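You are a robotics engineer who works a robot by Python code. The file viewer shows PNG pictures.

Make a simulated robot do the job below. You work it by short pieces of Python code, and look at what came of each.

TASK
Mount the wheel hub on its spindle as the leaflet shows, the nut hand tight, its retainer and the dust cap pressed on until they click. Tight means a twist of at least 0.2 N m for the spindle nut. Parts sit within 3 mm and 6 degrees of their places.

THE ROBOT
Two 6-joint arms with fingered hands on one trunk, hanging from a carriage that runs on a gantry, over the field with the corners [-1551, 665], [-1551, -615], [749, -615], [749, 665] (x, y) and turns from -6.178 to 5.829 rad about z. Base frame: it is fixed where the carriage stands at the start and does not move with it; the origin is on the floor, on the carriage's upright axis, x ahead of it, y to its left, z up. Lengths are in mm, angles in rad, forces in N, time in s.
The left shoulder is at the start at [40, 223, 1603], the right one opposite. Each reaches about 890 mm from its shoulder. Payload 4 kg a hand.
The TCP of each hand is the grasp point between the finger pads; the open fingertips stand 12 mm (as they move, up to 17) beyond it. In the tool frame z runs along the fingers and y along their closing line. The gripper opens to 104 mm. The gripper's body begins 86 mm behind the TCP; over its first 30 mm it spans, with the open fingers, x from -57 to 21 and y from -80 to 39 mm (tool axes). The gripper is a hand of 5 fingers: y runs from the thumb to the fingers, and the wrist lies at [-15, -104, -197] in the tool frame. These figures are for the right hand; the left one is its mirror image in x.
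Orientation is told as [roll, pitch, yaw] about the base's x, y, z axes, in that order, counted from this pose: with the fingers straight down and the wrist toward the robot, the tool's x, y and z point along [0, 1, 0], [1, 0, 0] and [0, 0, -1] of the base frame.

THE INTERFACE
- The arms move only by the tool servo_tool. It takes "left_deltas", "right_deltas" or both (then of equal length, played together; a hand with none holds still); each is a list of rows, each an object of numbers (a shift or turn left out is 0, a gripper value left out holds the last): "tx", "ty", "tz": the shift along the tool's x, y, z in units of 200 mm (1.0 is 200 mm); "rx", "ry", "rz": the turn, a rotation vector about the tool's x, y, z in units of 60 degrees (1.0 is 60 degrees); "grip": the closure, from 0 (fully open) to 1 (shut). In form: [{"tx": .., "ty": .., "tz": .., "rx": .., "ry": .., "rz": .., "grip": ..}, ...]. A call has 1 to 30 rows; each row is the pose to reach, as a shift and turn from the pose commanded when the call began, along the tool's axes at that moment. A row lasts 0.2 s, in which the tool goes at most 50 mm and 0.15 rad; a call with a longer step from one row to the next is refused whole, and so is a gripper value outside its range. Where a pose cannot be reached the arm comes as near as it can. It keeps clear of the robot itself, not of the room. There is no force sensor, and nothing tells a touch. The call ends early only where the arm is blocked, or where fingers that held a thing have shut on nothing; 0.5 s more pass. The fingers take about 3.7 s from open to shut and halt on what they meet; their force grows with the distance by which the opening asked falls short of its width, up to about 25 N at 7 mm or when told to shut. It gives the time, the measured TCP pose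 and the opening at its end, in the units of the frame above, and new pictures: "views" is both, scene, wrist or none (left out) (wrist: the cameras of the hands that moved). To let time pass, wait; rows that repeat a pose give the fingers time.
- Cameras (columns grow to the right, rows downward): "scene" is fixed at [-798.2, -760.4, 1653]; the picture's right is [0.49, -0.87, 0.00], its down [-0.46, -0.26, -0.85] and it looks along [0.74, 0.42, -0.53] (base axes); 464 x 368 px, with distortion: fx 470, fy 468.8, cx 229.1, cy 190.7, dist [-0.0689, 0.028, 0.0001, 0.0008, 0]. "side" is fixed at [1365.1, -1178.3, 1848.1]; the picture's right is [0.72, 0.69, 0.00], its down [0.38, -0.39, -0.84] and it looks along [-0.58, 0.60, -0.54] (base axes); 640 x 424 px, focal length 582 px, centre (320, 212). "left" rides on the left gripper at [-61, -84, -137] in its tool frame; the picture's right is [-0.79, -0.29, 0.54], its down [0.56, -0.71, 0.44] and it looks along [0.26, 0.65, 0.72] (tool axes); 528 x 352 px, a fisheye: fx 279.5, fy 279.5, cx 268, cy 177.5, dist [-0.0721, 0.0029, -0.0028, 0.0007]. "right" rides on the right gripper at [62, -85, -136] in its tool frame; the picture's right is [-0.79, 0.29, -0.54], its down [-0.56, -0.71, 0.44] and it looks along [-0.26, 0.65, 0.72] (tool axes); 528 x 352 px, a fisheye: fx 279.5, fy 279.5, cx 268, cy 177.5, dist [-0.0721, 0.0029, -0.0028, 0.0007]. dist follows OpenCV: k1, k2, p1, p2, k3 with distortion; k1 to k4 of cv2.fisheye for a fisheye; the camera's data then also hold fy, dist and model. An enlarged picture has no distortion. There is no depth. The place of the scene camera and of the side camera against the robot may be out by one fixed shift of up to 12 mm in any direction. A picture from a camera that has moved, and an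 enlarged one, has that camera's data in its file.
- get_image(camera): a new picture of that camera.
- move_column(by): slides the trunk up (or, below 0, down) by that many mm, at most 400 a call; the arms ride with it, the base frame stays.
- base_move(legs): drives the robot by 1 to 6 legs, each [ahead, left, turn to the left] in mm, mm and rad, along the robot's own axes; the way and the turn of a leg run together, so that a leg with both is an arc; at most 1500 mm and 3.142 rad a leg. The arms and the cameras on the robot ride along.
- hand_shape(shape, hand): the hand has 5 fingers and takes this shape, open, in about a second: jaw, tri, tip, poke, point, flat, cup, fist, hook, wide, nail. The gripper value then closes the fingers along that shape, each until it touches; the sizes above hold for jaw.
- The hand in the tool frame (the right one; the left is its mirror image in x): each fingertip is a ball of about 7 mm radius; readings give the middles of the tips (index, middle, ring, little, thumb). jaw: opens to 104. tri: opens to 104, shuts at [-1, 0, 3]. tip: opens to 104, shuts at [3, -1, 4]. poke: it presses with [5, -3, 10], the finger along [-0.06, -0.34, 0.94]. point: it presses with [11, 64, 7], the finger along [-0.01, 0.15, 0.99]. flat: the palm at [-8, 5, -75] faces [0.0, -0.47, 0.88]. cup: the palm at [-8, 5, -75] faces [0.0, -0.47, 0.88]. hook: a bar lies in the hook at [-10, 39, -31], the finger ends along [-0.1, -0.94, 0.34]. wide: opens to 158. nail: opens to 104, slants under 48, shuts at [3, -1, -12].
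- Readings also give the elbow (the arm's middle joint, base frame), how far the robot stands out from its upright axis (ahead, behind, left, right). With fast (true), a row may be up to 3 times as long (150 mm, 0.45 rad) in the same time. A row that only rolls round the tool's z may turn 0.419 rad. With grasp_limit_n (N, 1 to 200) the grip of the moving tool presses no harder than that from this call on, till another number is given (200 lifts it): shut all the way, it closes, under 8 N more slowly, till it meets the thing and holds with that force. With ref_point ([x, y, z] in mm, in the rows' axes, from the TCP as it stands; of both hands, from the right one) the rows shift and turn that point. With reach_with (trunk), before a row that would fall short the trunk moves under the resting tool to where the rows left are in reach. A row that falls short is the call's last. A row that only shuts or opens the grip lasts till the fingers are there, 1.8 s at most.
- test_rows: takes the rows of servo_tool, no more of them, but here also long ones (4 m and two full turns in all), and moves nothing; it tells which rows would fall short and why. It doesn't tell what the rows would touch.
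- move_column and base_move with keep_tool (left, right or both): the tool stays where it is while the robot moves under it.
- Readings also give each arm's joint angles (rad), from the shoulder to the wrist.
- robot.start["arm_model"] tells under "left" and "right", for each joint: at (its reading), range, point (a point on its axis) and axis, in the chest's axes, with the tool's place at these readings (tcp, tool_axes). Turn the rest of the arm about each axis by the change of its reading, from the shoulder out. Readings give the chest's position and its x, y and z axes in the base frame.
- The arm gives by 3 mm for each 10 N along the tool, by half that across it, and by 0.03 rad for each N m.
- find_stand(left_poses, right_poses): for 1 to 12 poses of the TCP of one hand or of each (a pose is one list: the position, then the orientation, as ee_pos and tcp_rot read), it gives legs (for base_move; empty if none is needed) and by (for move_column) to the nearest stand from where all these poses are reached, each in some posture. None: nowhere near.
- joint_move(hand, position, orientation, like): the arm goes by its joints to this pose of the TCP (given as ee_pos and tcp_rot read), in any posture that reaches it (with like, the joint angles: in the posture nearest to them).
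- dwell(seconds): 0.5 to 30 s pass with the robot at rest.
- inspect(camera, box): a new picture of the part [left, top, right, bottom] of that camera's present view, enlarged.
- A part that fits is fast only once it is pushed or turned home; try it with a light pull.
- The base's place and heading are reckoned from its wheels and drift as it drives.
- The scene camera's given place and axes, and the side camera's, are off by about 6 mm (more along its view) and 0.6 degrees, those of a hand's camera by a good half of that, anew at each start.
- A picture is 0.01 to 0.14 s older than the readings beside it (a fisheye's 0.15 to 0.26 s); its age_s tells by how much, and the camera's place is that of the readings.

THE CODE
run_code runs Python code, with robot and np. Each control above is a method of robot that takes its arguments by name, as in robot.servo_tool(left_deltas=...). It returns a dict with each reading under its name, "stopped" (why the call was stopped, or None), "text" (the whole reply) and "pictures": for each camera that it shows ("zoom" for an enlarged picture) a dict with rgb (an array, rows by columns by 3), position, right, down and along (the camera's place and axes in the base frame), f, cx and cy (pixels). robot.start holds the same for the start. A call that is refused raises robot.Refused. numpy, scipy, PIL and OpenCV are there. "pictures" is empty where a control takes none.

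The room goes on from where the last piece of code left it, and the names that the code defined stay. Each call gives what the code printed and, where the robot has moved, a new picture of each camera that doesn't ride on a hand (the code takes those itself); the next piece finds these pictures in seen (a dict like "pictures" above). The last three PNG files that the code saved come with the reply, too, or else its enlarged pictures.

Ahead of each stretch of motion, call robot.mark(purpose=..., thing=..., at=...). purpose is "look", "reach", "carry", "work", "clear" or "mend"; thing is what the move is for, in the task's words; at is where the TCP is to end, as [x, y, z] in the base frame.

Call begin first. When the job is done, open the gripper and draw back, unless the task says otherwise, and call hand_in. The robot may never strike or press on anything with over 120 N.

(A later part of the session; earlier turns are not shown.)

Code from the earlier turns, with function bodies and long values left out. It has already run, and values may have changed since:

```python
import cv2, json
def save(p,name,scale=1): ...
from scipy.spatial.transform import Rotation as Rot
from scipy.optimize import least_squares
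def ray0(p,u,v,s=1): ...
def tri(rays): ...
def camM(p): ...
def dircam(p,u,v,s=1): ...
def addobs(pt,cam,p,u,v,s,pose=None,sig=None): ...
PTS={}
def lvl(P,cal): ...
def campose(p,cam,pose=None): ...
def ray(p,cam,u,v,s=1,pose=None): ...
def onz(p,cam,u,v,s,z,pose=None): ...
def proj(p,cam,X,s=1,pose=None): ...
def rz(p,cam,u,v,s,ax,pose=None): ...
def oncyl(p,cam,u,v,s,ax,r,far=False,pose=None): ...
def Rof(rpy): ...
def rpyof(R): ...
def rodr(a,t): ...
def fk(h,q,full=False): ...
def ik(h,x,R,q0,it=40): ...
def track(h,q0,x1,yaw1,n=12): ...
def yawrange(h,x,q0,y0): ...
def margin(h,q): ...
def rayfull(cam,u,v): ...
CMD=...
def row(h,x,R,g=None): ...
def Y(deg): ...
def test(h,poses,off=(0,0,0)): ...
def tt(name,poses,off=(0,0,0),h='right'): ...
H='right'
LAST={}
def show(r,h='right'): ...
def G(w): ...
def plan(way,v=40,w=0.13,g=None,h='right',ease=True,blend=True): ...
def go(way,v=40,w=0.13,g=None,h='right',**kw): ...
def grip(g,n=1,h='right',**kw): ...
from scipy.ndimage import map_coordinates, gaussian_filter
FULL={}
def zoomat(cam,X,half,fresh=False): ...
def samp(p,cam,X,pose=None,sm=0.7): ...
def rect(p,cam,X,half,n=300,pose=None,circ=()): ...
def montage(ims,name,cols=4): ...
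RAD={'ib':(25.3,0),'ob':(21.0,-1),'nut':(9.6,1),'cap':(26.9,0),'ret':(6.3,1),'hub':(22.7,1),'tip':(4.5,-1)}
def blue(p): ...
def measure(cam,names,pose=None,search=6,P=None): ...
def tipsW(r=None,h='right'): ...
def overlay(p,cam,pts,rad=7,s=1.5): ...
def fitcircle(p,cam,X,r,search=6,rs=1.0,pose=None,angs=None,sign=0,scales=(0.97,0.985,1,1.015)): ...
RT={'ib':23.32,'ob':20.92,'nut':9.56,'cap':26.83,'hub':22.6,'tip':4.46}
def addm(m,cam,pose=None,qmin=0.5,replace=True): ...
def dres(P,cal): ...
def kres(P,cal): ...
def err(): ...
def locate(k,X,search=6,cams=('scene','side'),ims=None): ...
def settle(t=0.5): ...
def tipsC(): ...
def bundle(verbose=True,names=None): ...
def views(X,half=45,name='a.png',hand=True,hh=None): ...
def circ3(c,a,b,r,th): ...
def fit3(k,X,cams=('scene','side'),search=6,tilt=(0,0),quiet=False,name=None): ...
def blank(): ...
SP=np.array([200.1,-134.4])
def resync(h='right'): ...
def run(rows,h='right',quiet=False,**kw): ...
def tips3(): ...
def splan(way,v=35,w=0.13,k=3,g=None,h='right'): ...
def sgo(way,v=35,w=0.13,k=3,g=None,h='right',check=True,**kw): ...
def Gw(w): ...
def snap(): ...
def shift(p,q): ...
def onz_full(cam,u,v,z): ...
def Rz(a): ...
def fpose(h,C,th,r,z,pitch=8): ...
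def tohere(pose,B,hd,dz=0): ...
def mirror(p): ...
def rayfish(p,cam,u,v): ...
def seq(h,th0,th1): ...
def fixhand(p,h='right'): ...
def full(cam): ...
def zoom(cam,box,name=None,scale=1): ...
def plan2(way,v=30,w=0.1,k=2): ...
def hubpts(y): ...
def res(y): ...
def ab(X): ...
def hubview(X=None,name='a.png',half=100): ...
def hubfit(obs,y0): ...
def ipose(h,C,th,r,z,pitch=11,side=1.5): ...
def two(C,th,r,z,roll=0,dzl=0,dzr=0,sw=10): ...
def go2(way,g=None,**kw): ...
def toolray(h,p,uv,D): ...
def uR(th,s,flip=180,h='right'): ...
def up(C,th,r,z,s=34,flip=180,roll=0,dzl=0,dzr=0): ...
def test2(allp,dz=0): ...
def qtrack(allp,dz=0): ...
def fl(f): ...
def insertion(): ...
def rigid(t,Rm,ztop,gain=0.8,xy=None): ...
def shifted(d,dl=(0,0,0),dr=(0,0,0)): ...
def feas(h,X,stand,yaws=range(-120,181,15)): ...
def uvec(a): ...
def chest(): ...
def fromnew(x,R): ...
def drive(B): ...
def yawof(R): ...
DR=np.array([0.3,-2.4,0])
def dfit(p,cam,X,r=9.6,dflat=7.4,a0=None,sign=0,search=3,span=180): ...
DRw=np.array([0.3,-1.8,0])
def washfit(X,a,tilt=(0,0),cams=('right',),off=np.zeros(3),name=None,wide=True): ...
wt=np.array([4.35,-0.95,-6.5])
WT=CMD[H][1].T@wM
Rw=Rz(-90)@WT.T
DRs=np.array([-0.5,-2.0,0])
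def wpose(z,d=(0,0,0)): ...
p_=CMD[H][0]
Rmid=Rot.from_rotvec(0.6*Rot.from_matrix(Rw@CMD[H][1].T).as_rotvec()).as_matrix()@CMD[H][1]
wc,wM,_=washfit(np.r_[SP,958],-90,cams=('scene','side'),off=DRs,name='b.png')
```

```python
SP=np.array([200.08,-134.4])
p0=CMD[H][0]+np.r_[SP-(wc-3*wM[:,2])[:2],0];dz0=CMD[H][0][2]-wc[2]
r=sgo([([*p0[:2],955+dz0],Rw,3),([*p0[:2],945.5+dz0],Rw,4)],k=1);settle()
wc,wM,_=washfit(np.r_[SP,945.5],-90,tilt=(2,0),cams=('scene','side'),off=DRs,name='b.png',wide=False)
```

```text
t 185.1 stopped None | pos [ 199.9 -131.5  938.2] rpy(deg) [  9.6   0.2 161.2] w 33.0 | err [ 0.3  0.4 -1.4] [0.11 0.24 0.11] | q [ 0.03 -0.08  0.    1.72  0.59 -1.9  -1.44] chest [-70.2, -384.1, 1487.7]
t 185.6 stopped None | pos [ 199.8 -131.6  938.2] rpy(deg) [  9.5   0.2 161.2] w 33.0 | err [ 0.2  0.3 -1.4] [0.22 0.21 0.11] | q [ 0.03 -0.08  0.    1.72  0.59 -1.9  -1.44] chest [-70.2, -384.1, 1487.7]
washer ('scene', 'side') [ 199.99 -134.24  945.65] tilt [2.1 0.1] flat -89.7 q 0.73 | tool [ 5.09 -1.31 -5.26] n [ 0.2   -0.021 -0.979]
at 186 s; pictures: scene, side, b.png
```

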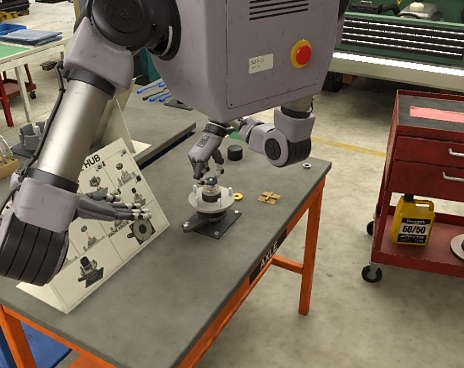

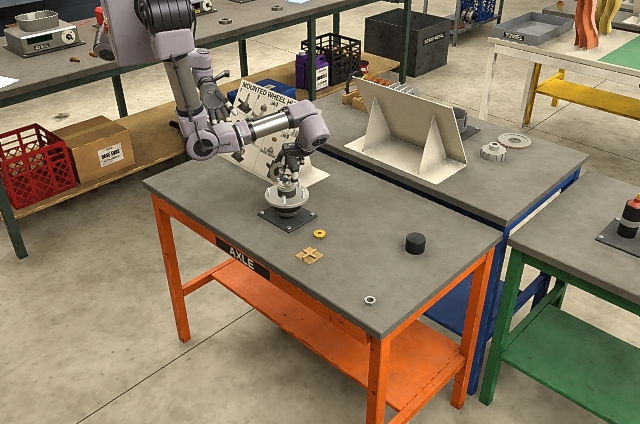

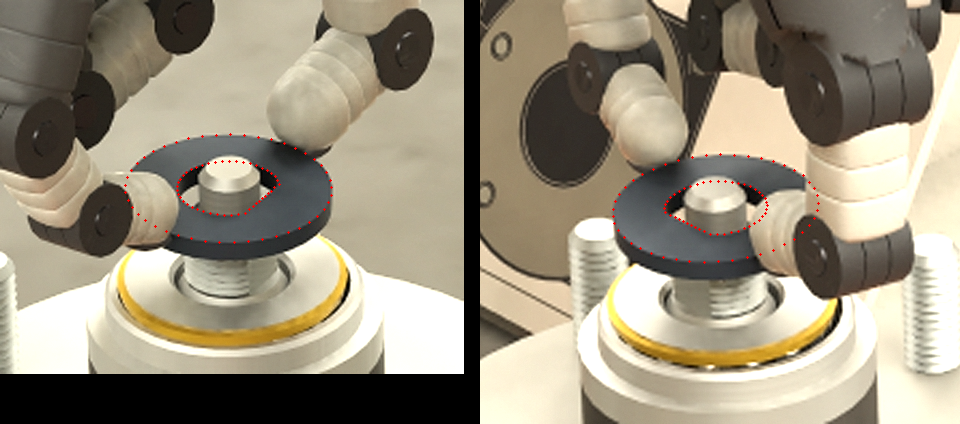

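```python
p0=CMD[H][0]+[0.1,-0.35,0]
r=sgo([(p0+[0,0,-0.6],Rw,1),(p0+[0,0,-13.6],Rw,2.5)],k=1)
wc,wM,_=washfit(np.r_[SP,932.5],-90,tilt=(2,0),cams=('scene','side'),off=DRs,name='b.png');print(LAST['right_fingertips'])
```

```text
t 187.3 stopped None | pos [ 199.6 -132.8  925.2] rpy(deg) [  9.6   0.2 161.2] w 33.0 | err [-0.1 -0.5 -0.8] [0.11 0.24 0.11] | q [ 0.03 -0.07  0.    1.67  0.59 -1.86 -1.46] chest [-70.2, -384.1, 1487.7]
washer ('scene', 'side') [ 200.47 -135.07  932.6 ] tilt [ 2.  -0.1] flat -89.4 q 0.59 | tool [ 5.5  -1.82 -5.74] n [ 0.2   -0.018 -0.98 ]
[[8.8, 21.8, -11.9], [-10.4, -1.8, -57.7], [-26.9, -5.0, -63.1], [-43.1, -8.5, -69.6], [0.1, -24.9, -13.2]]
at 187 s; pictures: scene, side, b.png
```

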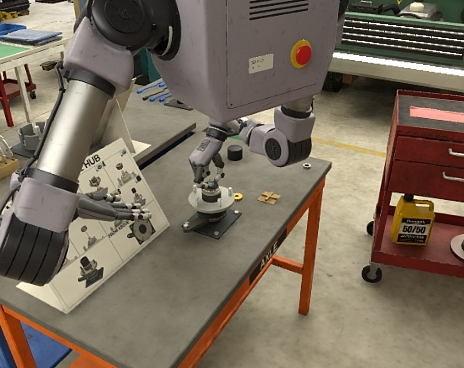

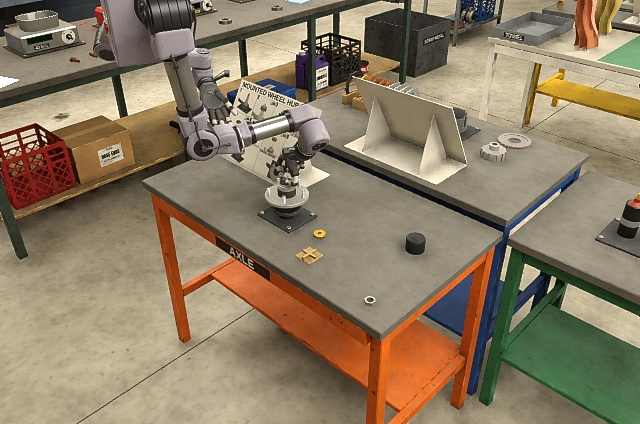

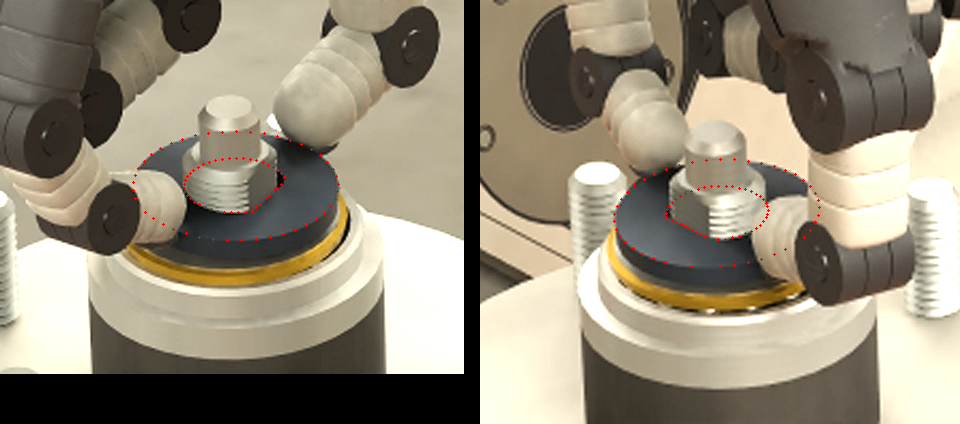

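```python
p0=CMD[H][0]+[-0.2,0.3,-1.5]
r=run([(p0,Rw,None)],quiet=True)
robot.mark(purpose='clear',thing='washer',at=[*SP,975])
r=grip(G(47));print(r['right_fingertips'])
wc,wM,_=washfit(np.r_[SP,930.5],-90,cams=('scene','side'),off=DRs,name='b.png')
nut=PTS['nut'].copy();print(nut)
for y in(54.6,-5.4): print(y,test('right',[([*SP,970],Y(150)),([400,-200,950],Y(100)),(nut+DR+[0,0,25],Y(y)),(nut+DR+[0,0,-3],Y(y))]).split('\n')[0][:130])
for sh,dz in((110,80),(110,115),(140,80),(140,115)):
    o=sh*uvec(157)+[0,0,dz]
    a=test('right',[(np.r_[SP,945]-o,Y(y)) for y in range(140,-40,-10)]).split('\n')[0][30:100]
    b=test('right',[(np.r_[SP,965]-o,Y(y)) for y in range(160,241,10)]).split('\n')[0][30:100]
    c_=test('right',[(np.array([350,-142,810])-o,Y(y)) for y in range(120,10,-20)]).split('\n')[0][:100]
    print(sh,dz,'\n down:',a,'\n up:',b,'\n ret:',c_)
```

```text
t 188.9 stopped None | pos [ 199.1 -132.6  924.4] rpy(deg) [  9.5   0.2 161.2] w 47.4 | err [-0.4 -0.6 -0.1] [0.22 0.21 0.11] | q [ 0.03 -0.07  0.    1.67  0.58 -1.86 -1.46] chest [-70.2, -384.1, 1487.7]
[[8.9, 29.0, -12.1], [-10.3, -4.6, -47.9], [-25.4, -7.8, -55.9], [-42.0, -9.7, -61.1], [-0.3, -30.3, -13.3]]
washer ('scene', 'side') [ 200.2  -133.99  930.36] tilt [ 0.2 -0.1] flat -89.4 q 0.63 | tool [ 4.68 -1.51 -5.12] n [ 0.172 -0.007 -0.985]
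[ 657.221  -266.9244  811.8725]
54.6 right hand would fall short: row 4 (row 4: the arm is stretched; short by 3.0 mm and 0.0 rad; the last pose is in reach with the t
-5.4 every row is in reach
110 80 
 down: ow 13, 14, 15, 16, 17, 18 (row 13: the arm would meet the robot's body 
 up: ow 7, 8, 9 (row 7: joint 5 at its end (1 is at the shoulder); short by 
 ret: right hand would fall short: row 1, 2, 5 (row 1: the arm is stretched; short by 37.0 mm and 0.087 ra
110 115 
 down: ow 15, 16, 17, 18 (row 15: the arm would meet the robot's body; short  
 up:  
 ret: right hand would fall short: row 1, 2, 3, 4 (row 1: the arm is stretched; short by 76.0 mm and 0.157
140 80 
 down: ow 17, 18 (row 17: joint 5, 6 at its end (1 is at the shoulder); short 
 up: ow 7, 8, 9 (row 7: joint 5 at its end (1 is at the shoulder); short by 
 ret: right hand would fall short: row 1, 2, 3, 5, 6 (row 1: the arm is stretched; short by 55.0 mm and 0.
140 115 
 down: ow 17, 18 (row 17: joint 6 at its end (1 is at the shoulder); short by 
 up:  
 ret: right hand would fall short: row 1, 2, 3, 4, 5, 6 (row 1: the arm is stretched; short by 93.0 mm and
at 189 s; pictures: scene, side, b.png
```

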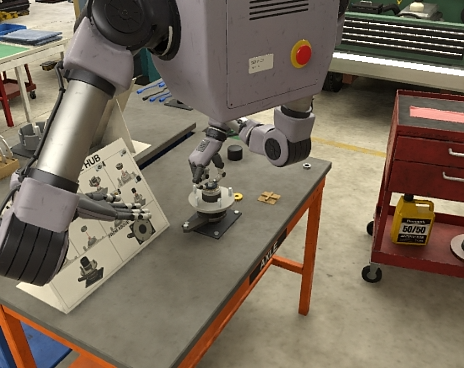

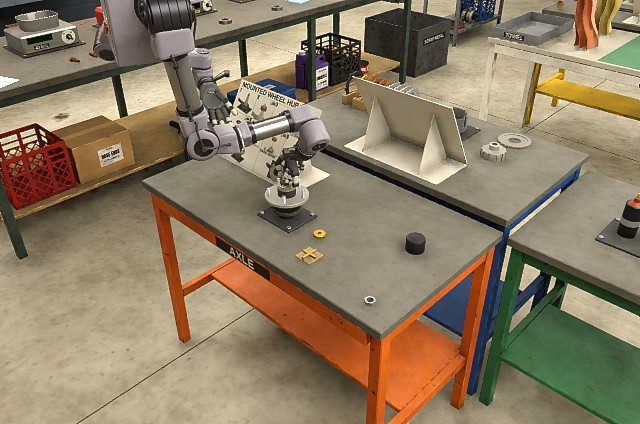

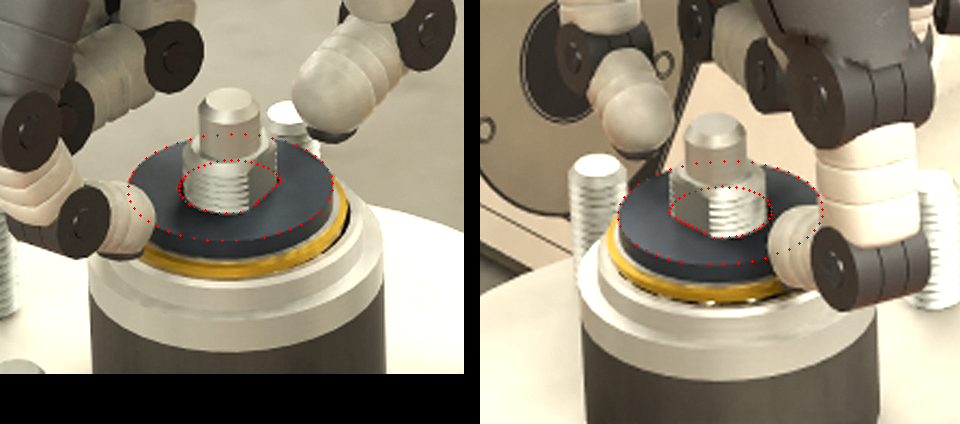

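```python
yn=54.6
tgt=np.r_[nut[:2],868]+DR-Y(yn)@[-0.8,0,0]
robot.mark(purpose='reach',thing='spindle nut',at=[*tgt[:2],812])
p_=CMD[H][0]
r=sgo([(p_+[0,0,48],Rz(-5)@Rw,16),([420,-200,950],Y(105),42),(tgt,Y(yn),42)],k=2,w=0.14)
r=robot.hand_shape(shape='tri',hand='right')
def column(by):
    r=robot.move_column(by=by);LAST.update(r)
    for h in CMD: CMD[h][0]=CMD[h][0]+[0,0,by]
    show(r);FULL.pop('right',None)
column(-28);settle()
m1,i1=measure('right',['nut'],P={'nut':nut+DR});nq=onz(m1['nut'][0],'right',*m1['nut'][1],1,nut[2]);print(CMD[H][1].T@(nq-CMD[H][0]))
def hexang(p,cam,c,a0=None):
    th=np.radians(np.arange(0,360,2));U=np.stack([np.cos(th),np.sin(th),0*th],1);A_=np.arange(0,60,0.25);sc=[]
    for a in np.radians(A_):
        R_=(13.45/np.cos((th-a+np.pi/6)%(np.pi/3)-np.pi/6))[:,None];sc.append(np.sqrt(np.linalg.norm(samp(p,cam,c+(R_+0.25)*U)-samp(p,cam,c+(R_-0.25)*U),axis=-1)).mean())
    return A_[np.argmax(sc)],round(max(sc)/np.median(sc),2)
print('flats',hexang(m1['nut'][0],'right',nq))
views(nut+[0,0,10],45);
```

```text
t 193.1 stopped None | pos [ 657.6 -267.9  867. ] rpy(deg) [ 0.1 -0.2 54.7] w 47.4 | err [ 0.7  1.  -1. ] [ 0.25 -0.04  0.12] | q [ 0.01  0.69  0.    1.01  0.98 -0.52 -0.32] chest [-70.2, -384.1, 1487.7]
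t 195.1 stopped None | pos [ 657.7 -267.5  839.2] rpy(deg) [ 0.1 -0.2 54.7] w 102.7 | err [ 0.8  1.4 -0.8] [ 0.22 -0.09  0.12] | q [ 0.    0.69  0.    1.02  0.97 -0.52 -0.31] chest [-72.0, -383.6, 1459.2]
t 195.6 stopped None | pos [ 657.6 -267.4  839. ] rpy(deg) [ 0.1 -0.2 54.7] w 102.7 | err [ 0.7  1.5 -1. ] [ 0.22 -0.09  0.12] | q [ 0.    0.68  0.    1.02  0.97 -0.52 -0.31] chest [-72.0, -383.6, 1459.2]
right nut [-1.31 -0.45  0.  ] 9.52 1.0
[ 0.0037 -1.1263 28.1275]
flats (np.float64(54.75), np.float64(3.43))
at 196 s; pictures: scene, side, a.png
```

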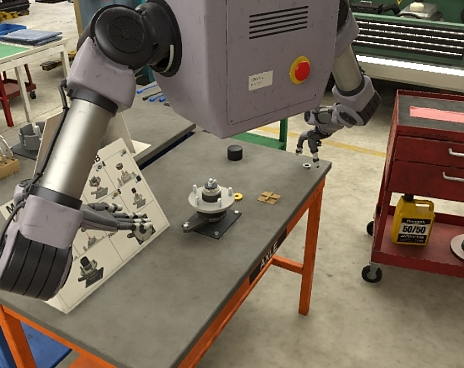

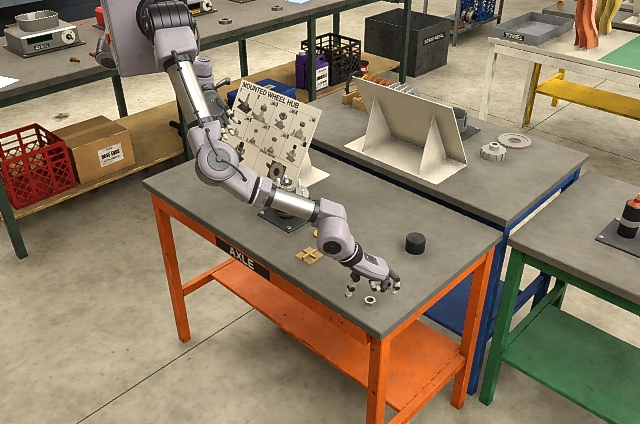

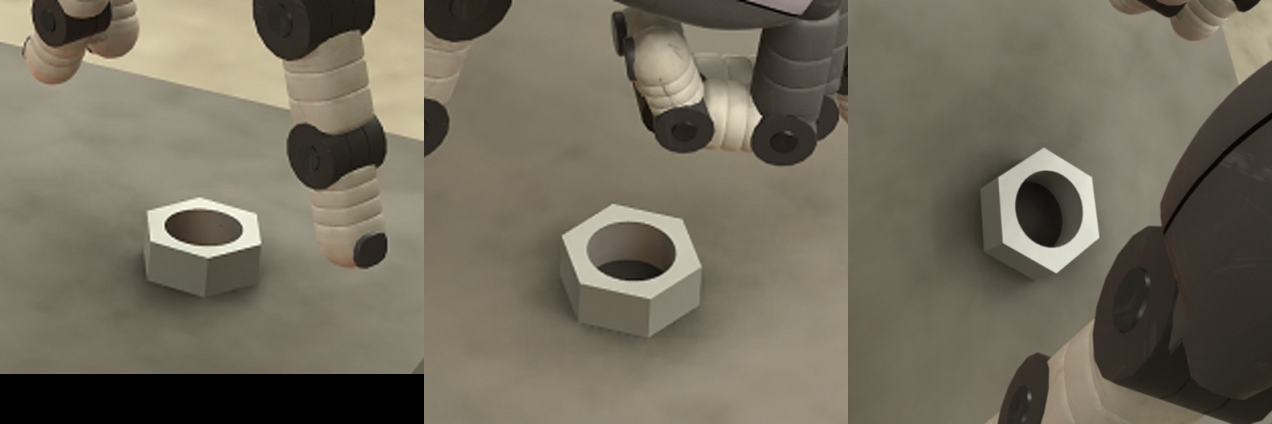

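```python
tgt=CMD[H][0]+Y(yn)@[1.0,-1.0,0];tgt[2]=811.9
r=sgo([(tgt,Y(yn),3.2)],k=1.5,g=G(38))
r=grip(G(17),n=2,grasp_limit_n=10);print(tips3())
assert 20<r['right_width']<28
robot.mark(purpose='carry',thing='spindle nut',at=[*SP,950])
r=go([(tgt+[0,0,12],Y(yn))],v=4);print(tips3())
c,tl,_=fit3('nut',nut+[0,0,12],search=4)
views(nut+[0,0,12],36);
```

```text
t 198.2 stopped None | pos [ 657.5 -268.   813. ] rpy(deg) [ 0.1 -0.2 54.7] w 38.2 | err [2.  1.1 1.1] [ 0.25 -0.04  0.12] | q [ 0.11  0.64  0.    0.83  1.08 -0.49 -0.52] chest [-71.9, -383.5, 1459.3]
t 199.7 stopped None | pos [ 656.6 -269.   811.4] rpy(deg) [ 0.1 -0.2 54.7] w 24.8 | err [ 1.1  0.1 -0.5] [ 0.25 -0.04  0.12] | q [ 0.11  0.64  0.    0.83  1.08 -0.49 -0.52] chest [-71.8, -383.7, 1459.2]
[[7.8, 19.0, 3.1], [-9.7, 20.3, 2.8], [0.6, -18.7, 1.9]]
t 201.2 stopped None | pos [ 654.9 -267.5  823.2] rpy(deg) [-0.1 -0.2 55. ] w 23.7 | err [-0.6  1.6 -0.7] [ 0.11 -0.15  0.4 ] | q [ 0.05  0.66  0.    0.92  1.02 -0.5  -0.42] chest [-72.0, -383.7, 1459.2]
[[7.8, 19.0, 3.1], [-8.7, 19.2, 3.6], [-0.2, -19.1, 3.1]]
nut ('scene', 'side') centre [ 655.89 -266.31  823.46] tilt(deg about x,y) [-0.7  0.4] q 0.74 | in tool [1.27 2.51 0.44]
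at 201 s; pictures: scene, side, a.png
```

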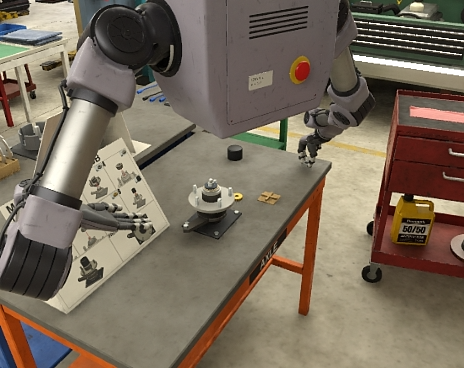

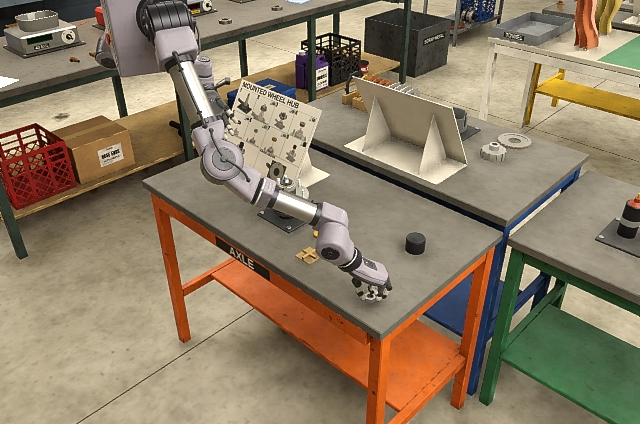

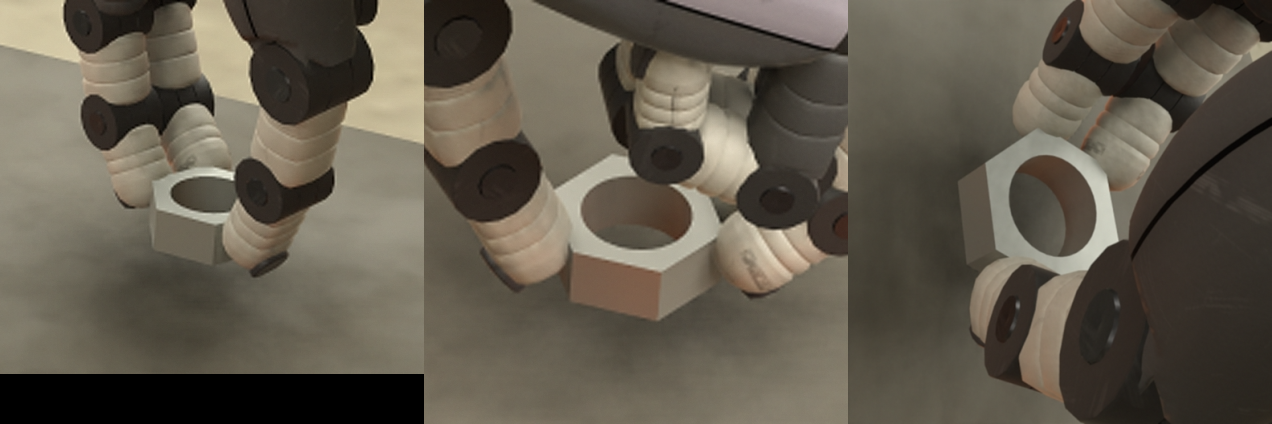

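```python
column(140)
cp,hd=chest();drive(cp[:2]+135*uvec(157)[:2])
m1,i1=measure('right',['nut'],P={'nut':CMD[H][0]+[0,0,-0.3]},search=3);nt_=CMD[H][1].T@(onz(m1['nut'][0],'right',*m1['nut'][1],1,CMD[H][0][2]-0.3)-CMD[H][0]);print(nt_)
nt_=np.array([-0.8,0.1,0]);DRs=np.array([-0.5,-1.8,0])
def npose(yaw,z,d=(0,0,0)): return (np.r_[SP,z]+DRs+d-Y(yaw)@nt_,Y(yaw))
print(test('right',[npose(210,975)]).split('\n')[0])
r=sgo([([330,-175,982],Y(145),40),(*npose(210,980),30),(*npose(210,967),6)],k=2,w=0.145);settle()
c,tl,_=fit3('nut',np.r_[SP,966.6],search=6)
m1,i1=measure('right',['nut'],P={'nut':CMD[H][0]+[0,0,-0.3]},search=3);print(CMD[H][1].T@(onz(m1['nut'][0],'right',*m1['nut'][1],1,CMD[H][0][2]-0.3)-CMD[H][0]))
views(np.r_[SP,952],36);
```

```text
t 203.4 stopped None | pos [ 655.8 -267.1  961.8] rpy(deg) [ 0.1 -0.3 54.8] w 23.7 | err [ 0.3  2.  -2.1] [ 0.3  -0.07  0.23] | q [ 0.05  0.66  0.    0.92  1.02 -0.5  -0.42] chest [-72.0, -384.2, 1599.6]
t 205.0 stopped None | pos [ 532.5 -214.4  963.1] rpy(deg) [ 0.1 -0.2 54.9] w 23.7 | err [-1.4  2.5 -0.8] [ 0.21 -0.01  0.28] | q [ 0.05  0.66  0.    0.92  1.02 -0.5  -0.42] chest [-193.6, -332.1, 1599.2]
right nut [-0.37  0.31  0.  ] 9.49 1.0
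[0.4863 0.0401 0.3   ]
every row is in reach
t 209.8 stopped None | pos [ 197.6 -137.   965.3] rpy(deg) [   0.1    0.1 -149.9] w 23.6 | err [-2.5 -0.2 -1.7] [-0.07 -0.11  0.11] | q [ 0.2   0.11  0.    1.19  0.48 -1.93 -2.51] chest [-194.1, -331.9, 1599.2]
t 210.3 stopped None | pos [ 197.7 -137.2  965.4] rpy(deg) [   0.     0.1 -150. ] w 23.6 | err [-2.4 -0.4 -1.6] [ 0.03 -0.05 -0.  ] | q [ 0.2   0.11  0.    1.2   0.48 -1.93 -2.51] chest [-194.0, -331.9, 1599.2]
nut ('scene', 'side') centre [ 197.29 -134.07  964.31] tilt(deg about x,y) [-0.5 -0.6] q 0.62 | in tool [-3.79  1.01  2.69]
right nut [ 0.6  -0.22  0.  ] 9.49 0.94
[ 0.4938 -0.4101  0.3   ]
at 210 s; pictures: scene, side, a.png
```

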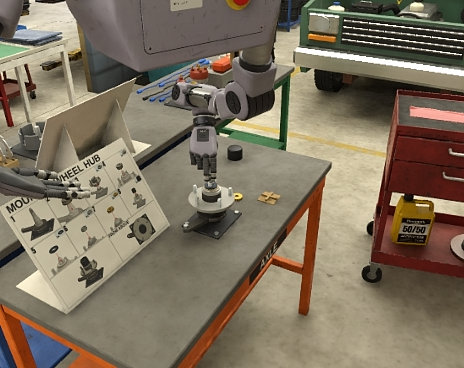

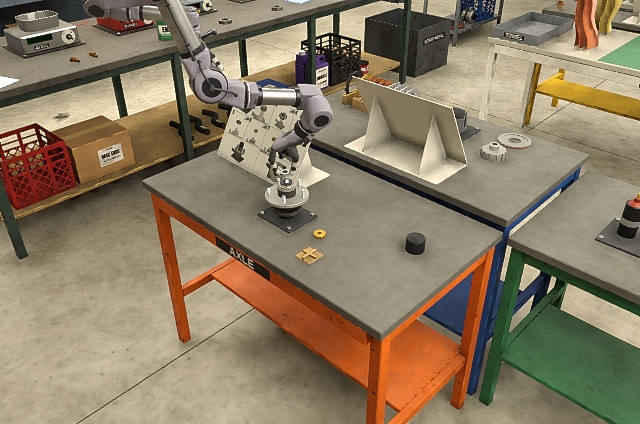

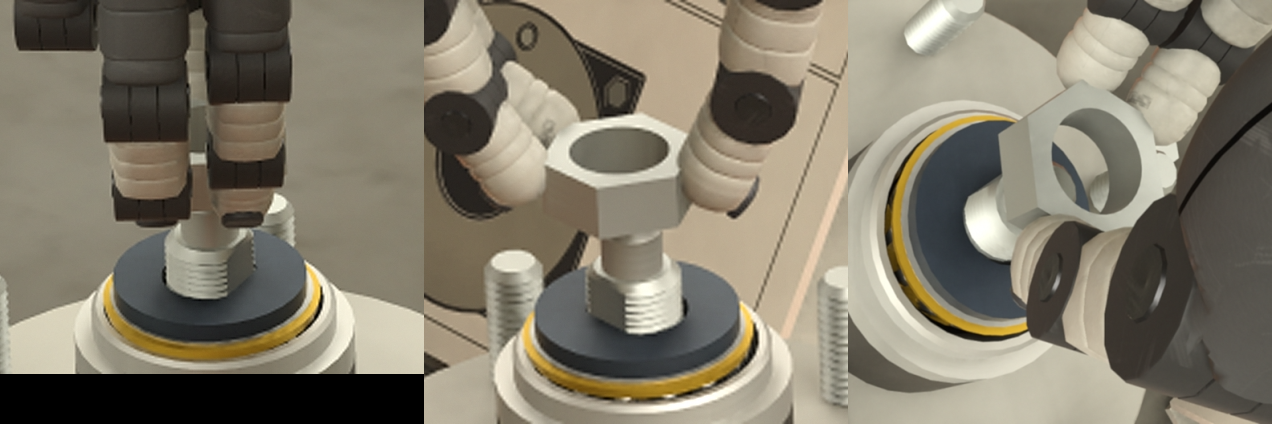

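```python
import inspect as _i
print(CMD['right'], nt_, DRs, SP, DR)
views(np.array([SP[0],SP[1],955.]),45)
```

```text
[array([ 200.0666, -136.8428,  967.    ]), array([[ 0.5  , -0.866,  0.   ],
       [-0.866, -0.5  ,  0.   ],
       [-0.   ,  0.   , -1.   ]])] [-0.8  0.1  0. ] [-0.5 -1.8  0. ] [ 200.08 -134.4 ] [ 0.3 -2.4  0. ]
at 210 s; pictures: a.png
```

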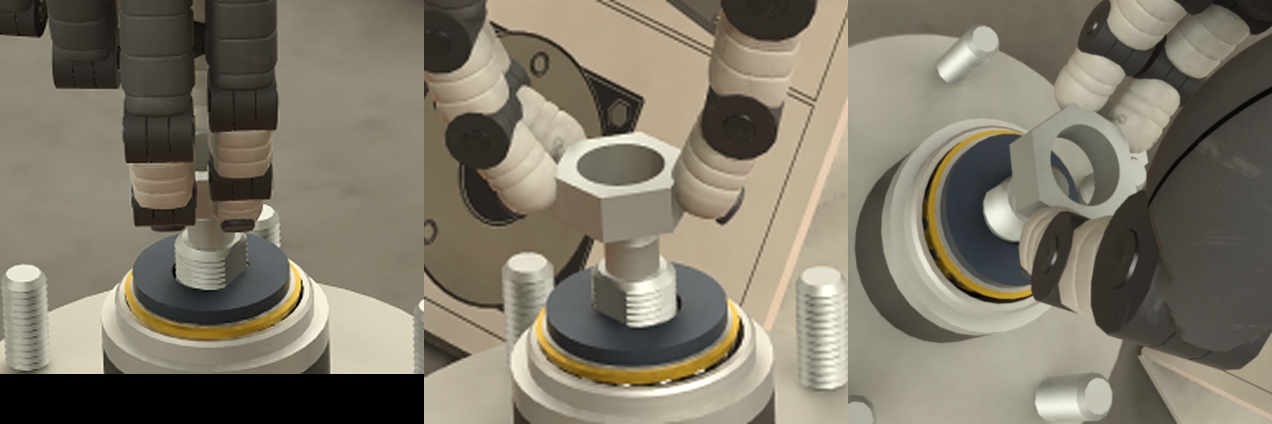

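```python
print(RAD); print(RT)
print(LAST['text'][:1500])
c1,_,_=fit3('nut',np.array([197.3,-134.1,964.3]),cams=('side','right'),name='b.png')
p=zoomat('right',np.r_[SP,940.],50,True)
for k,z in (('ob',926.15),('hub',924.2)):
    r_,sg=RAD[k]; r_=RT.get(k,r_)
    print(k,fitcircle(blue(p) if k=='ob' else p,'right',np.r_[SP,z],r_,6,sign=sg))
print('nut',fitcircle(p,'right',np.array([197.3,-134.1,964.3]),9.56,6,sign=0))
ps=zoomat('side',np.r_[SP,950.],35)
print('nut side',fitcircle(ps,'side',np.array([197.3,-134.1,964.3]),9.56,6,sign=0))
```

```text
{'ib': (23.3, -1), 'ob': (21.0, -1), 'nut': (9.6, 1), 'cap': (26.9, 0), 'ret': (6.3, 1), 'hub': (22.7, 1), 'tip': (4.5, -1), 'b1': (6.0, -1), 'collar': (25.0, -1), 'retO': (18.0, 0), 'wash': (19.7, 0)}
{'ib': 23.32, 'ob': 20.92, 'nut': 9.56, 'cap': 26.83, 'hub': 22.6, 'tip': 4.46, 'ibB': 23.32}
time_s: 210.3
left_ee_pos: [-243.0, -59.7, 1225.4]
left_tcp_rot: [3.135, 1.083, -0.41]
left_width: 0.0
left_shape: flat
left_fingertips: [[-15.7, 96.2, -24.4], [9.8, 106.1, -19.8], [34.7, 96.8, -23.7], [59.3, 73.1, -33.4], [-41.0, 55.6, -47.1]]
left_joint angles: [-0.545, 0.686, 0.0, 2.063, 2.032, -1.244, 1.475]
left_elbow: [-625.6, -223.9, 1355.5]
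right_ee_pos: [197.7, -137.2, 965.4]
right_tcp_rot: [0.0, 0.001, -2.618]
right_width: 23.6
right_shape: tri
right_fingertips: [[7.3, 17.9, 3.8], [-10.3, 18.2, 4.0], [-27.5, -3.3, -66.3], [-43.8, -6.9, -71.7], [0.5, -19.8, 3.2]]
right_joint angles: [0.195, 0.106, 0.0, 1.196, 0.475, -1.927, -2.508]
right_elbow: [97.5, -311.6, 1271.8]
trunk travel left (down, up): [-773.0, 27.0]
robot x, y, heading: [-197.5, -329.8, 1.16]
stands out: [484.0, 141.0, 518.0, 410.0]
chest position: [-194.0, -331.9, 1599.2]
chest axes: [[0.3976, 0.9176, 0.0], [-0.9176, 0.3976, 0.0], [0.0, 0.0, 1.0]]
nut ('side', 'right') centre [ 200.76 -137.11  966.87] tilt(deg about x,y) [-0.5 -0.9] q 0.97 | in tool [ 0.57 -0.46  0.13]
ob (array([ 201.8063, -135.5596,  926.15  ]), np.float64(20.842955146855367), 0.6555555555555556)
hub (array([ 202.6907, -135.378 ,  924.2   ]), np.float64(22.67098575563206), 0.6222222222222222)
nut (array([ 198.9645, -136.7616,  964.3   ]), np.float64(9.633490738583806), 0.9888888888888889)
nut side (array([ 197.3043, -134.0318,  964.3   ]), np.float64(9.480808661418886), 0.8555555555555555)
at 210 s; pictures: b.png
```

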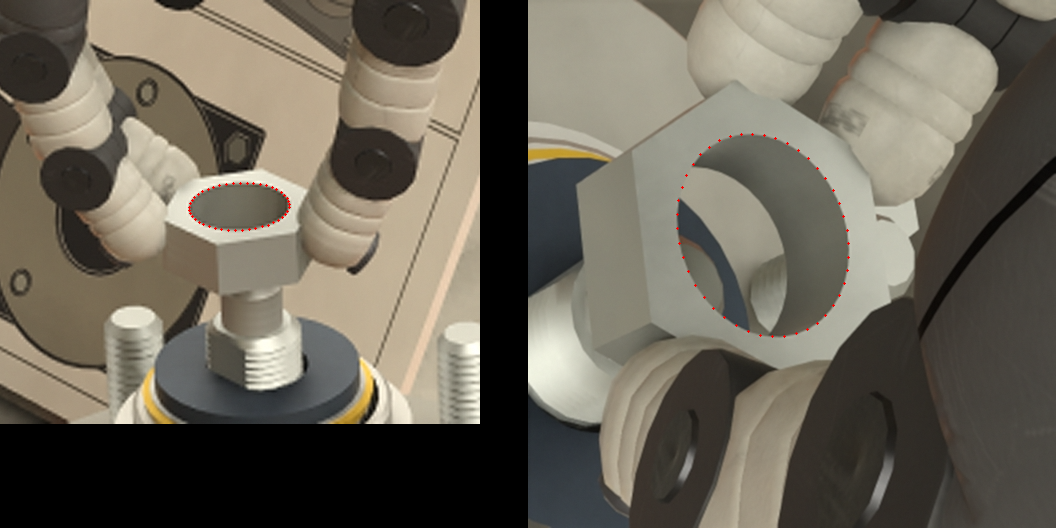

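```python
nt_=np.array([0.55,-0.35,0.])
# present nut centre (world) = SP+(-1.7,-1.15); commanded nut centre:
cn=CMD[H][0]+CMD[H][1]@nt_
DRs=np.r_[cn[:2]-(SP+[-1.7,-1.15]),0];print(DRs)
robot.mark(purpose='carry',thing='spindle nut',at=[float(v) for v in npose(210,947)[0]])
go([npose(210,963),npose(210,955.5)],v=5)
settle()
def nutrel(z0):
    p=zoomat('right',np.r_[SP,935.],45,True);ps=zoomat('side',np.r_[SP,z0],25)
    ob=fitcircle(blue(p),'right',np.r_[SP+DRs[:2],926.15],20.92,6,sign=-1)
    for z in (z0-1,z0,z0+1):
        a=fitcircle(p,'right',np.r_[SP+DRs[:2],z],9.56,6,sign=0);b=fitcircle(ps,'side',np.r_[SP,z],9.56,6,sign=0)
        print(z,'hand',(a[0]-ob[0])[:2].round(2),round(a[2],2),round(ob[2],2),'side',(b[0][:2]-SP).round(2),round(b[2],2))
nutrel(954)
views(np.array([SP[0],SP[1],945.]),35)
```

```text
[ 2.2647 -1.5941  0.    ]
t 211.5 stopped None | pos [ 198.9 -135.7  954.8] rpy(deg) [   0.     0.1 -150. ] w 23.6 | err [-2.9 -0.  -0.7] [ 0.03 -0.05 -0.  ] | q [ 0.22  0.1   0.    1.13  0.46 -1.89 -2.53] chest [-194.1, -332.0, 1599.2]
t 212.0 stopped None | pos [ 199.  -135.8  954.8] rpy(deg) [   0.     0.1 -150. ] w 23.6 | err [-2.8 -0.1 -0.7] [ 0.03 -0.05 -0.  ] | q [ 0.22  0.1   0.    1.13  0.46 -1.89 -2.53] chest [-194.0, -331.9, 1599.2]
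953 hand [-1.2  -0.29] 1.0 0.61 side [-1.69  1.7 ] 0.76
954 hand [-0.5 -0.4] 1.0 0.61 side [-0.37  0.52] 0.78
955 hand [ 0.2 -0.5] 1.0 0.61 side [ 0.94 -0.66] 0.77
at 212 s; pictures: scene, side, a.png
```

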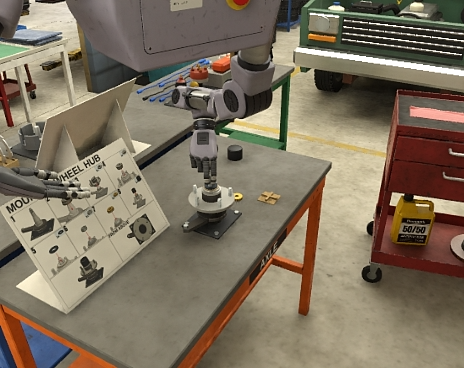

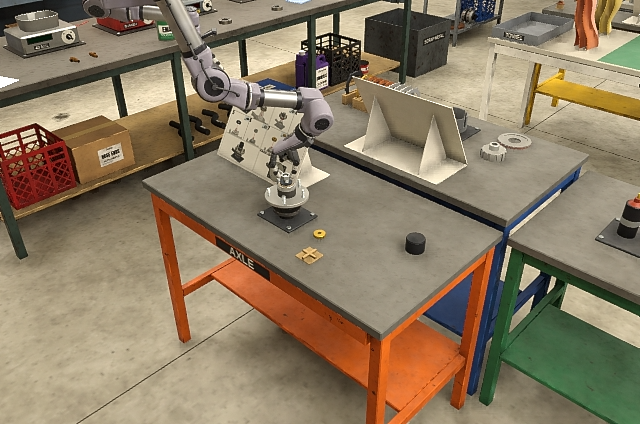

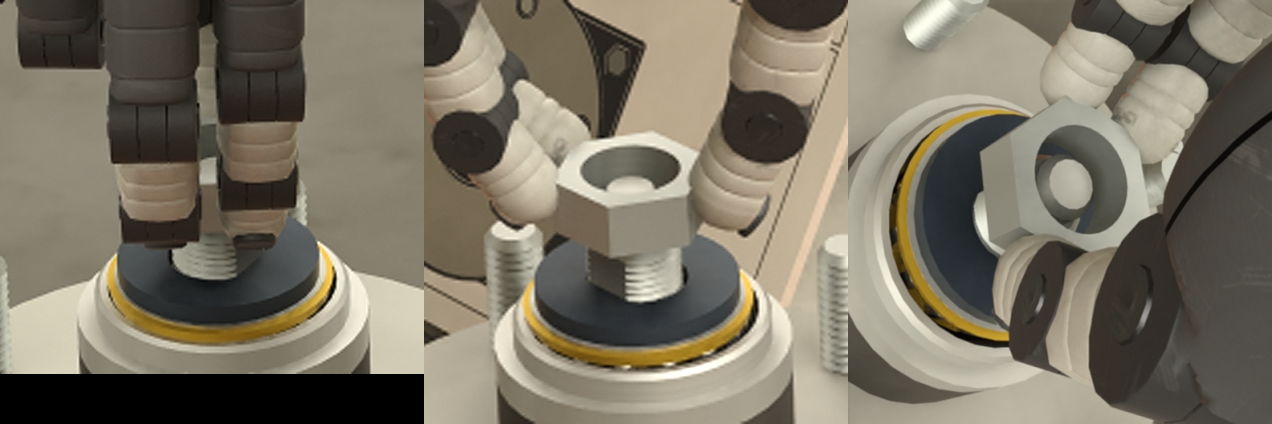

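```python
DRs=DRs+[-0.2,0.4,0]
go([npose(210,953),npose(210,947.5)],v=2)
settle()
nutrel(947.5)
views(np.array([SP[0],SP[1],940.]),35)
```

```text
t 213.6 stopped None | pos [ 198.7 -133.7  947.3] rpy(deg) [   0.     0.1 -149.9] w 22.9 | err [-2.9  1.6 -0.2] [ 0.03 -0.05  0.11] | q [ 0.23  0.1   0.    1.09  0.46 -1.86 -2.55] chest [-194.1, -331.7, 1599.2]
t 214.1 stopped None | pos [ 198.7 -133.6  947.3] rpy(deg) [   0.     0.1 -150. ] w 22.5 | err [-2.9  1.7 -0.2] [ 0.03 -0.05 -0.  ] | q [ 0.23  0.1   0.    1.09  0.46 -1.86 -2.55] chest [-194.1, -331.7, 1599.2]
946.5 hand [-2.15 -0.16] 1.0 0.56 side [-3.49  3.11] 0.99
947.5 hand [-1.44 -0.25] 1.0 0.56 side [-2.17  1.93] 0.99
948.5 hand [-0.73 -0.35] 1.0 0.56 side [-0.87  0.76] 1.0
at 214 s; pictures: scene, side, a.png
```

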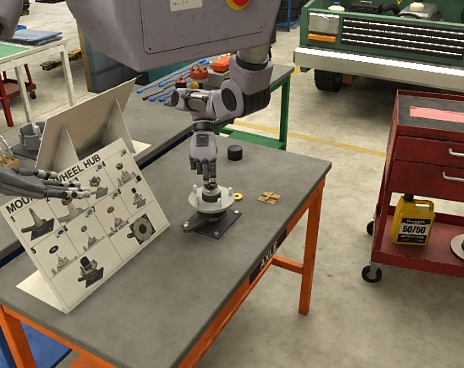

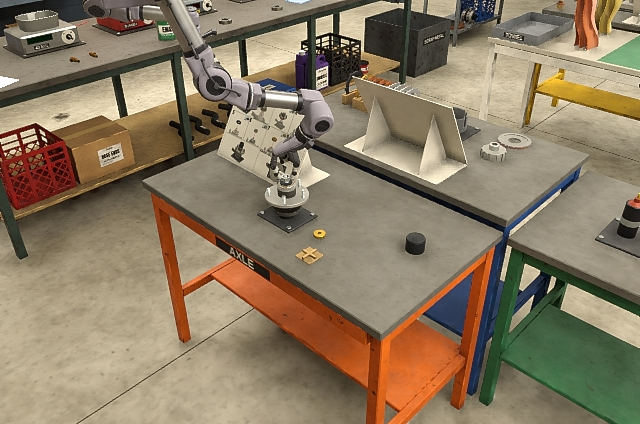

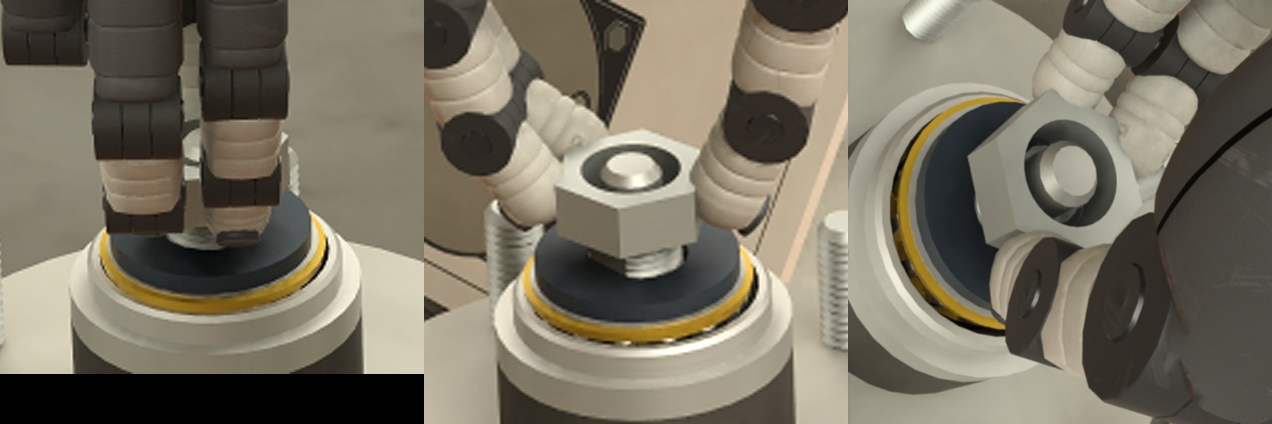

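```python
def nutstate(z0,pic=True):
    p=zoomat('right',np.r_[SP+DRs[:2],z0-5],30,True);ps=zoomat('side',np.r_[SP,z0],25)
    b=fitcircle(ps,'side',np.r_[SP,z0],9.56,6,sign=0)
    o,_=campose(ps,'side');d=b[0]-o;t=((SP-o[:2])@d[:2])/(d[:2]@d[:2]);X=o+t*d
    a=fitcircle(p,'right',np.r_[SP+DRs[:2],X[2]],9.56,6,sign=0)
    print('nut top z',X[2].round(2),'lat',(X[:2]-SP).round(2),'q',round(b[2],2),'hex side',hexang(ps,'side',X),'hex hand',hexang(p,'right',a[0]),'hand yaw',round(yawof(CMD[H][1]),1),'in tool',(CMD[H][1].T@(a[0]-CMD[H][0])).round(2),'r',round(a[1],2))
    return X[2]
nutstate(949.2)
fit3('nut',np.r_[SP,949.2],cams=('side','right'),name='b.png')
print(LAST['right_fingertips'])
```

```text
nut top z 949.15 lat [-0.01 -0.01] q 0.98 hex side (np.float64(37.75), np.float64(1.43)) hex hand (np.float64(37.5), np.float64(1.5)) hand yaw -150.0 in tool [ 2.4  -0.05 -1.65] r 9.46
nut ('side', 'right') centre [ 204.29 -138.17  952.36] tilt(deg about x,y) [0.1 0. ] q 0.58 | in tool [ 3.85 -0.93 -4.86]
[[7.3, 17.9, 3.8], [-9.6, 16.3, 4.0], [-27.5, -3.3, -66.3], [-43.8, -6.9, -71.7], [0.1, -18.1, 2.9]]
at 214 s; pictures: b.png
```

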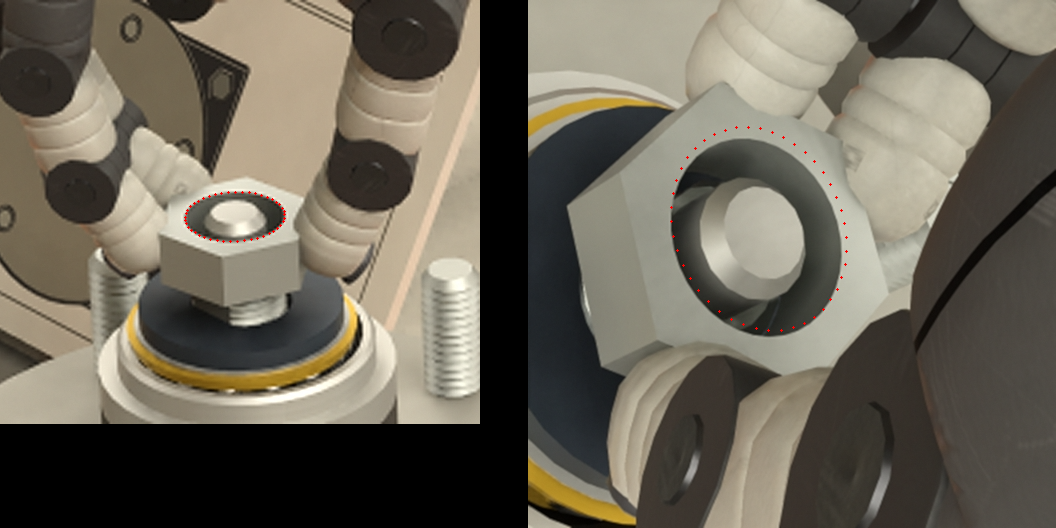

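```python
robot.mark(purpose='work',thing='spindle nut',at=[float(v) for v in npose(120,947)[0]])
D0=DRs.copy();D1=np.array([0.3,-1.8,0])
rows=[]
n=12
for i in range(1,n+1):
    f=i/n;DRs=D0+(D1-D0)*f;rows.append((*npose(210-90*f,947.5-0.3*f),None))
print(test(H,[r[:2] for r in rows]).split('\n')[0])
run(rows);settle();nutstate(948.6);print(LAST['right_fingertips'])
views(np.array([SP[0],SP[1],940.]),35)
```

```text
every row is in reach
t 216.8 stopped None | pos [ 200.2 -135.1  948.4] rpy(deg) [ -0.3   0.1 120.1] w 21.5 | err [-0.5  0.5  1.2] [ 0.09 -0.28  0.09] | q [-0.22  0.28  0.    1.59  0.87 -1.03 -1.16] chest [-193.6, -331.9, 1599.2]
t 217.3 stopped None | pos [ 200.1 -135.1  948.4] rpy(deg) [ -0.4   0.1 120.3] w 21.5 | err [-0.6  0.5  1.2] [ 0.15 -0.38  0.26] | q [-0.22  0.28  0.    1.59  0.87 -1.03 -1.16] chest [-193.6, -331.9, 1599.2]
nut top z 948.77 lat [-0.18 -0.2 ] q 0.62 hex side (np.float64(16.25), np.float64(1.26)) hex hand (np.float64(11.5), np.float64(1.57)) hand yaw 120.0 in tool [ 2.55 -0.28 -1.57] r 9.46
[[7.3, 17.9, 3.8], [-9.7, 14.7, 2.3], [-27.5, -3.3, -66.3], [-43.8, -6.9, -71.7], [0.1, -18.1, 2.9]]
at 217 s; pictures: scene, side, a.png
```

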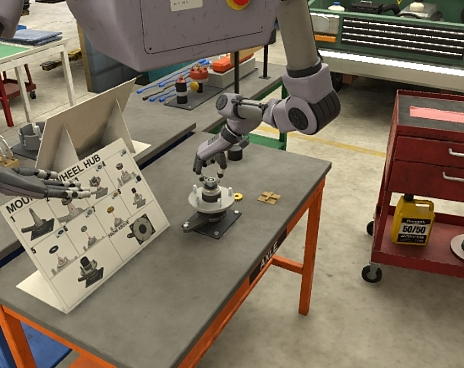

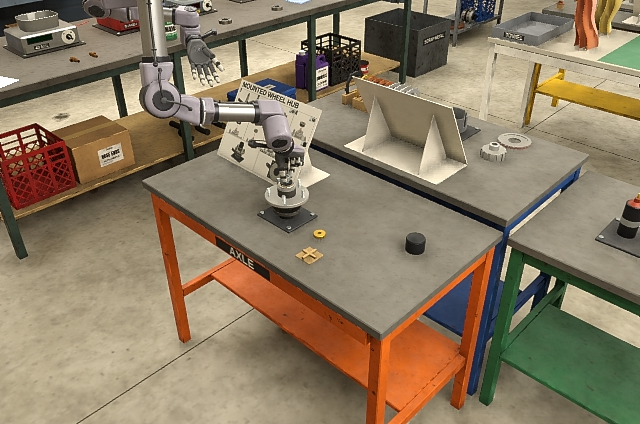

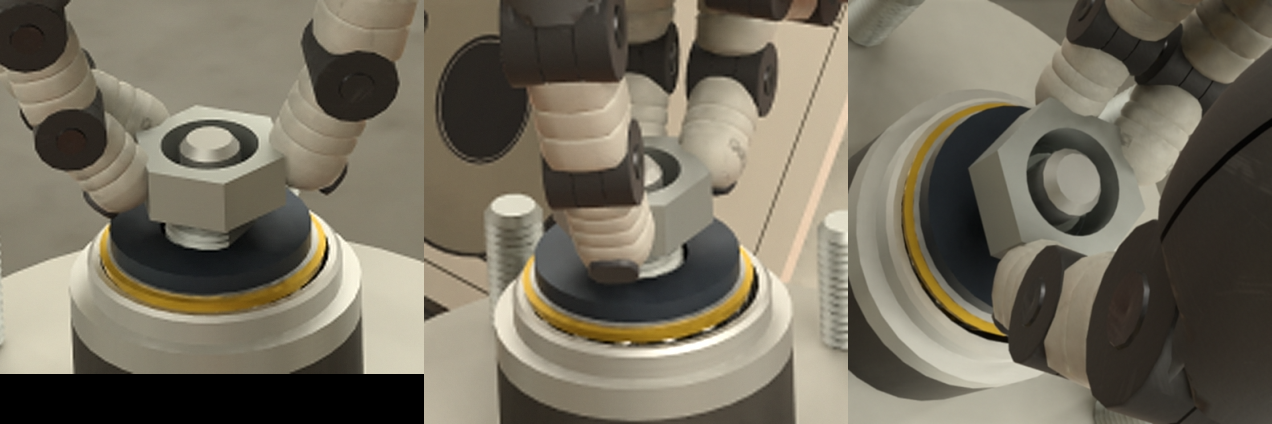

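```python
def nutstate(z0,hand=True):
    out=[]
    for cam in('side','scene'):
        ps=zoomat(cam,np.r_[SP,z0],25);b=fitcircle(ps,cam,np.r_[SP,z0],9.56,3,sign=1)
        o,_=campose(ps,cam);d=b[0]-o;t=((SP-o[:2])@d[:2])/(d[:2]@d[:2]);X=o+t*d
        print(cam,'nut top z',X[2].round(2),'lat',(X[:2]-SP).round(2),'q',round(b[2],2),'hex',hexang(ps,cam,X));out.append((b[2],X[2]))
    z=max(out)[1]
    if hand:
        p=zoomat('right',np.r_[CMD[H][0][:2],z],30,True);a=fitcircle(p,'right',np.r_[CMD[H][0][:2],z],9.56,6,sign=0);o,_=campose(p,'right');c=o+(a[0]-o)*9.56/a[1]
        print('hand: hex',hexang(p,'right',c),'hand yaw',round(yawof(CMD[H][1]),1),'in tool',(CMD[H][1].T@(c-CMD[H][0])).round(2),'cmd-frame offset',(c-np.r_[SP,z]).round(2),'q',round(a[2],2))
    return z
nutstate(948.7)
x=CMD[H][0].copy()
for y_ in (0,-10,-20,-30,-60): print(y_,test(H,[(x,Y(a)) for a in np.linspace(120,y_,13)[1:]]).split('\n')[0][:200] if 120-y_<180 else None)
print([j['range'] for j in robot.start['arm_model']['right']['joints']] if 'joints' in robot.start['arm_model']['right'] else robot.start['arm_model']['right'].keys())
```

```text
side nut top z 948.82 lat [0.18 0.2 ] q 0.59 hex (np.float64(11.0), np.float64(1.24))
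scene nut top z 948.79 lat [-0.02  0.03] q 1.0 hex (np.float64(11.5), np.float64(1.69))
hand: hex (np.float64(11.25), np.float64(1.56)) hand yaw 120.0 in tool [1.86 0.67 0.11] cmd-frame offset [-1.35 -1.57 -1.69] q 1.0
0 every row is in reach
-10 every row is in reach
-20 every row is in reach
-30 every row is in reach
-60 None
dict_keys(['at', 'range', 'point', 'axis', 'slides', 'tcp', 'tool_axes'])
at 217 s; pictures: scene, side, 944_zoom.png, 945_zoom.png, 947_zoom.png
```

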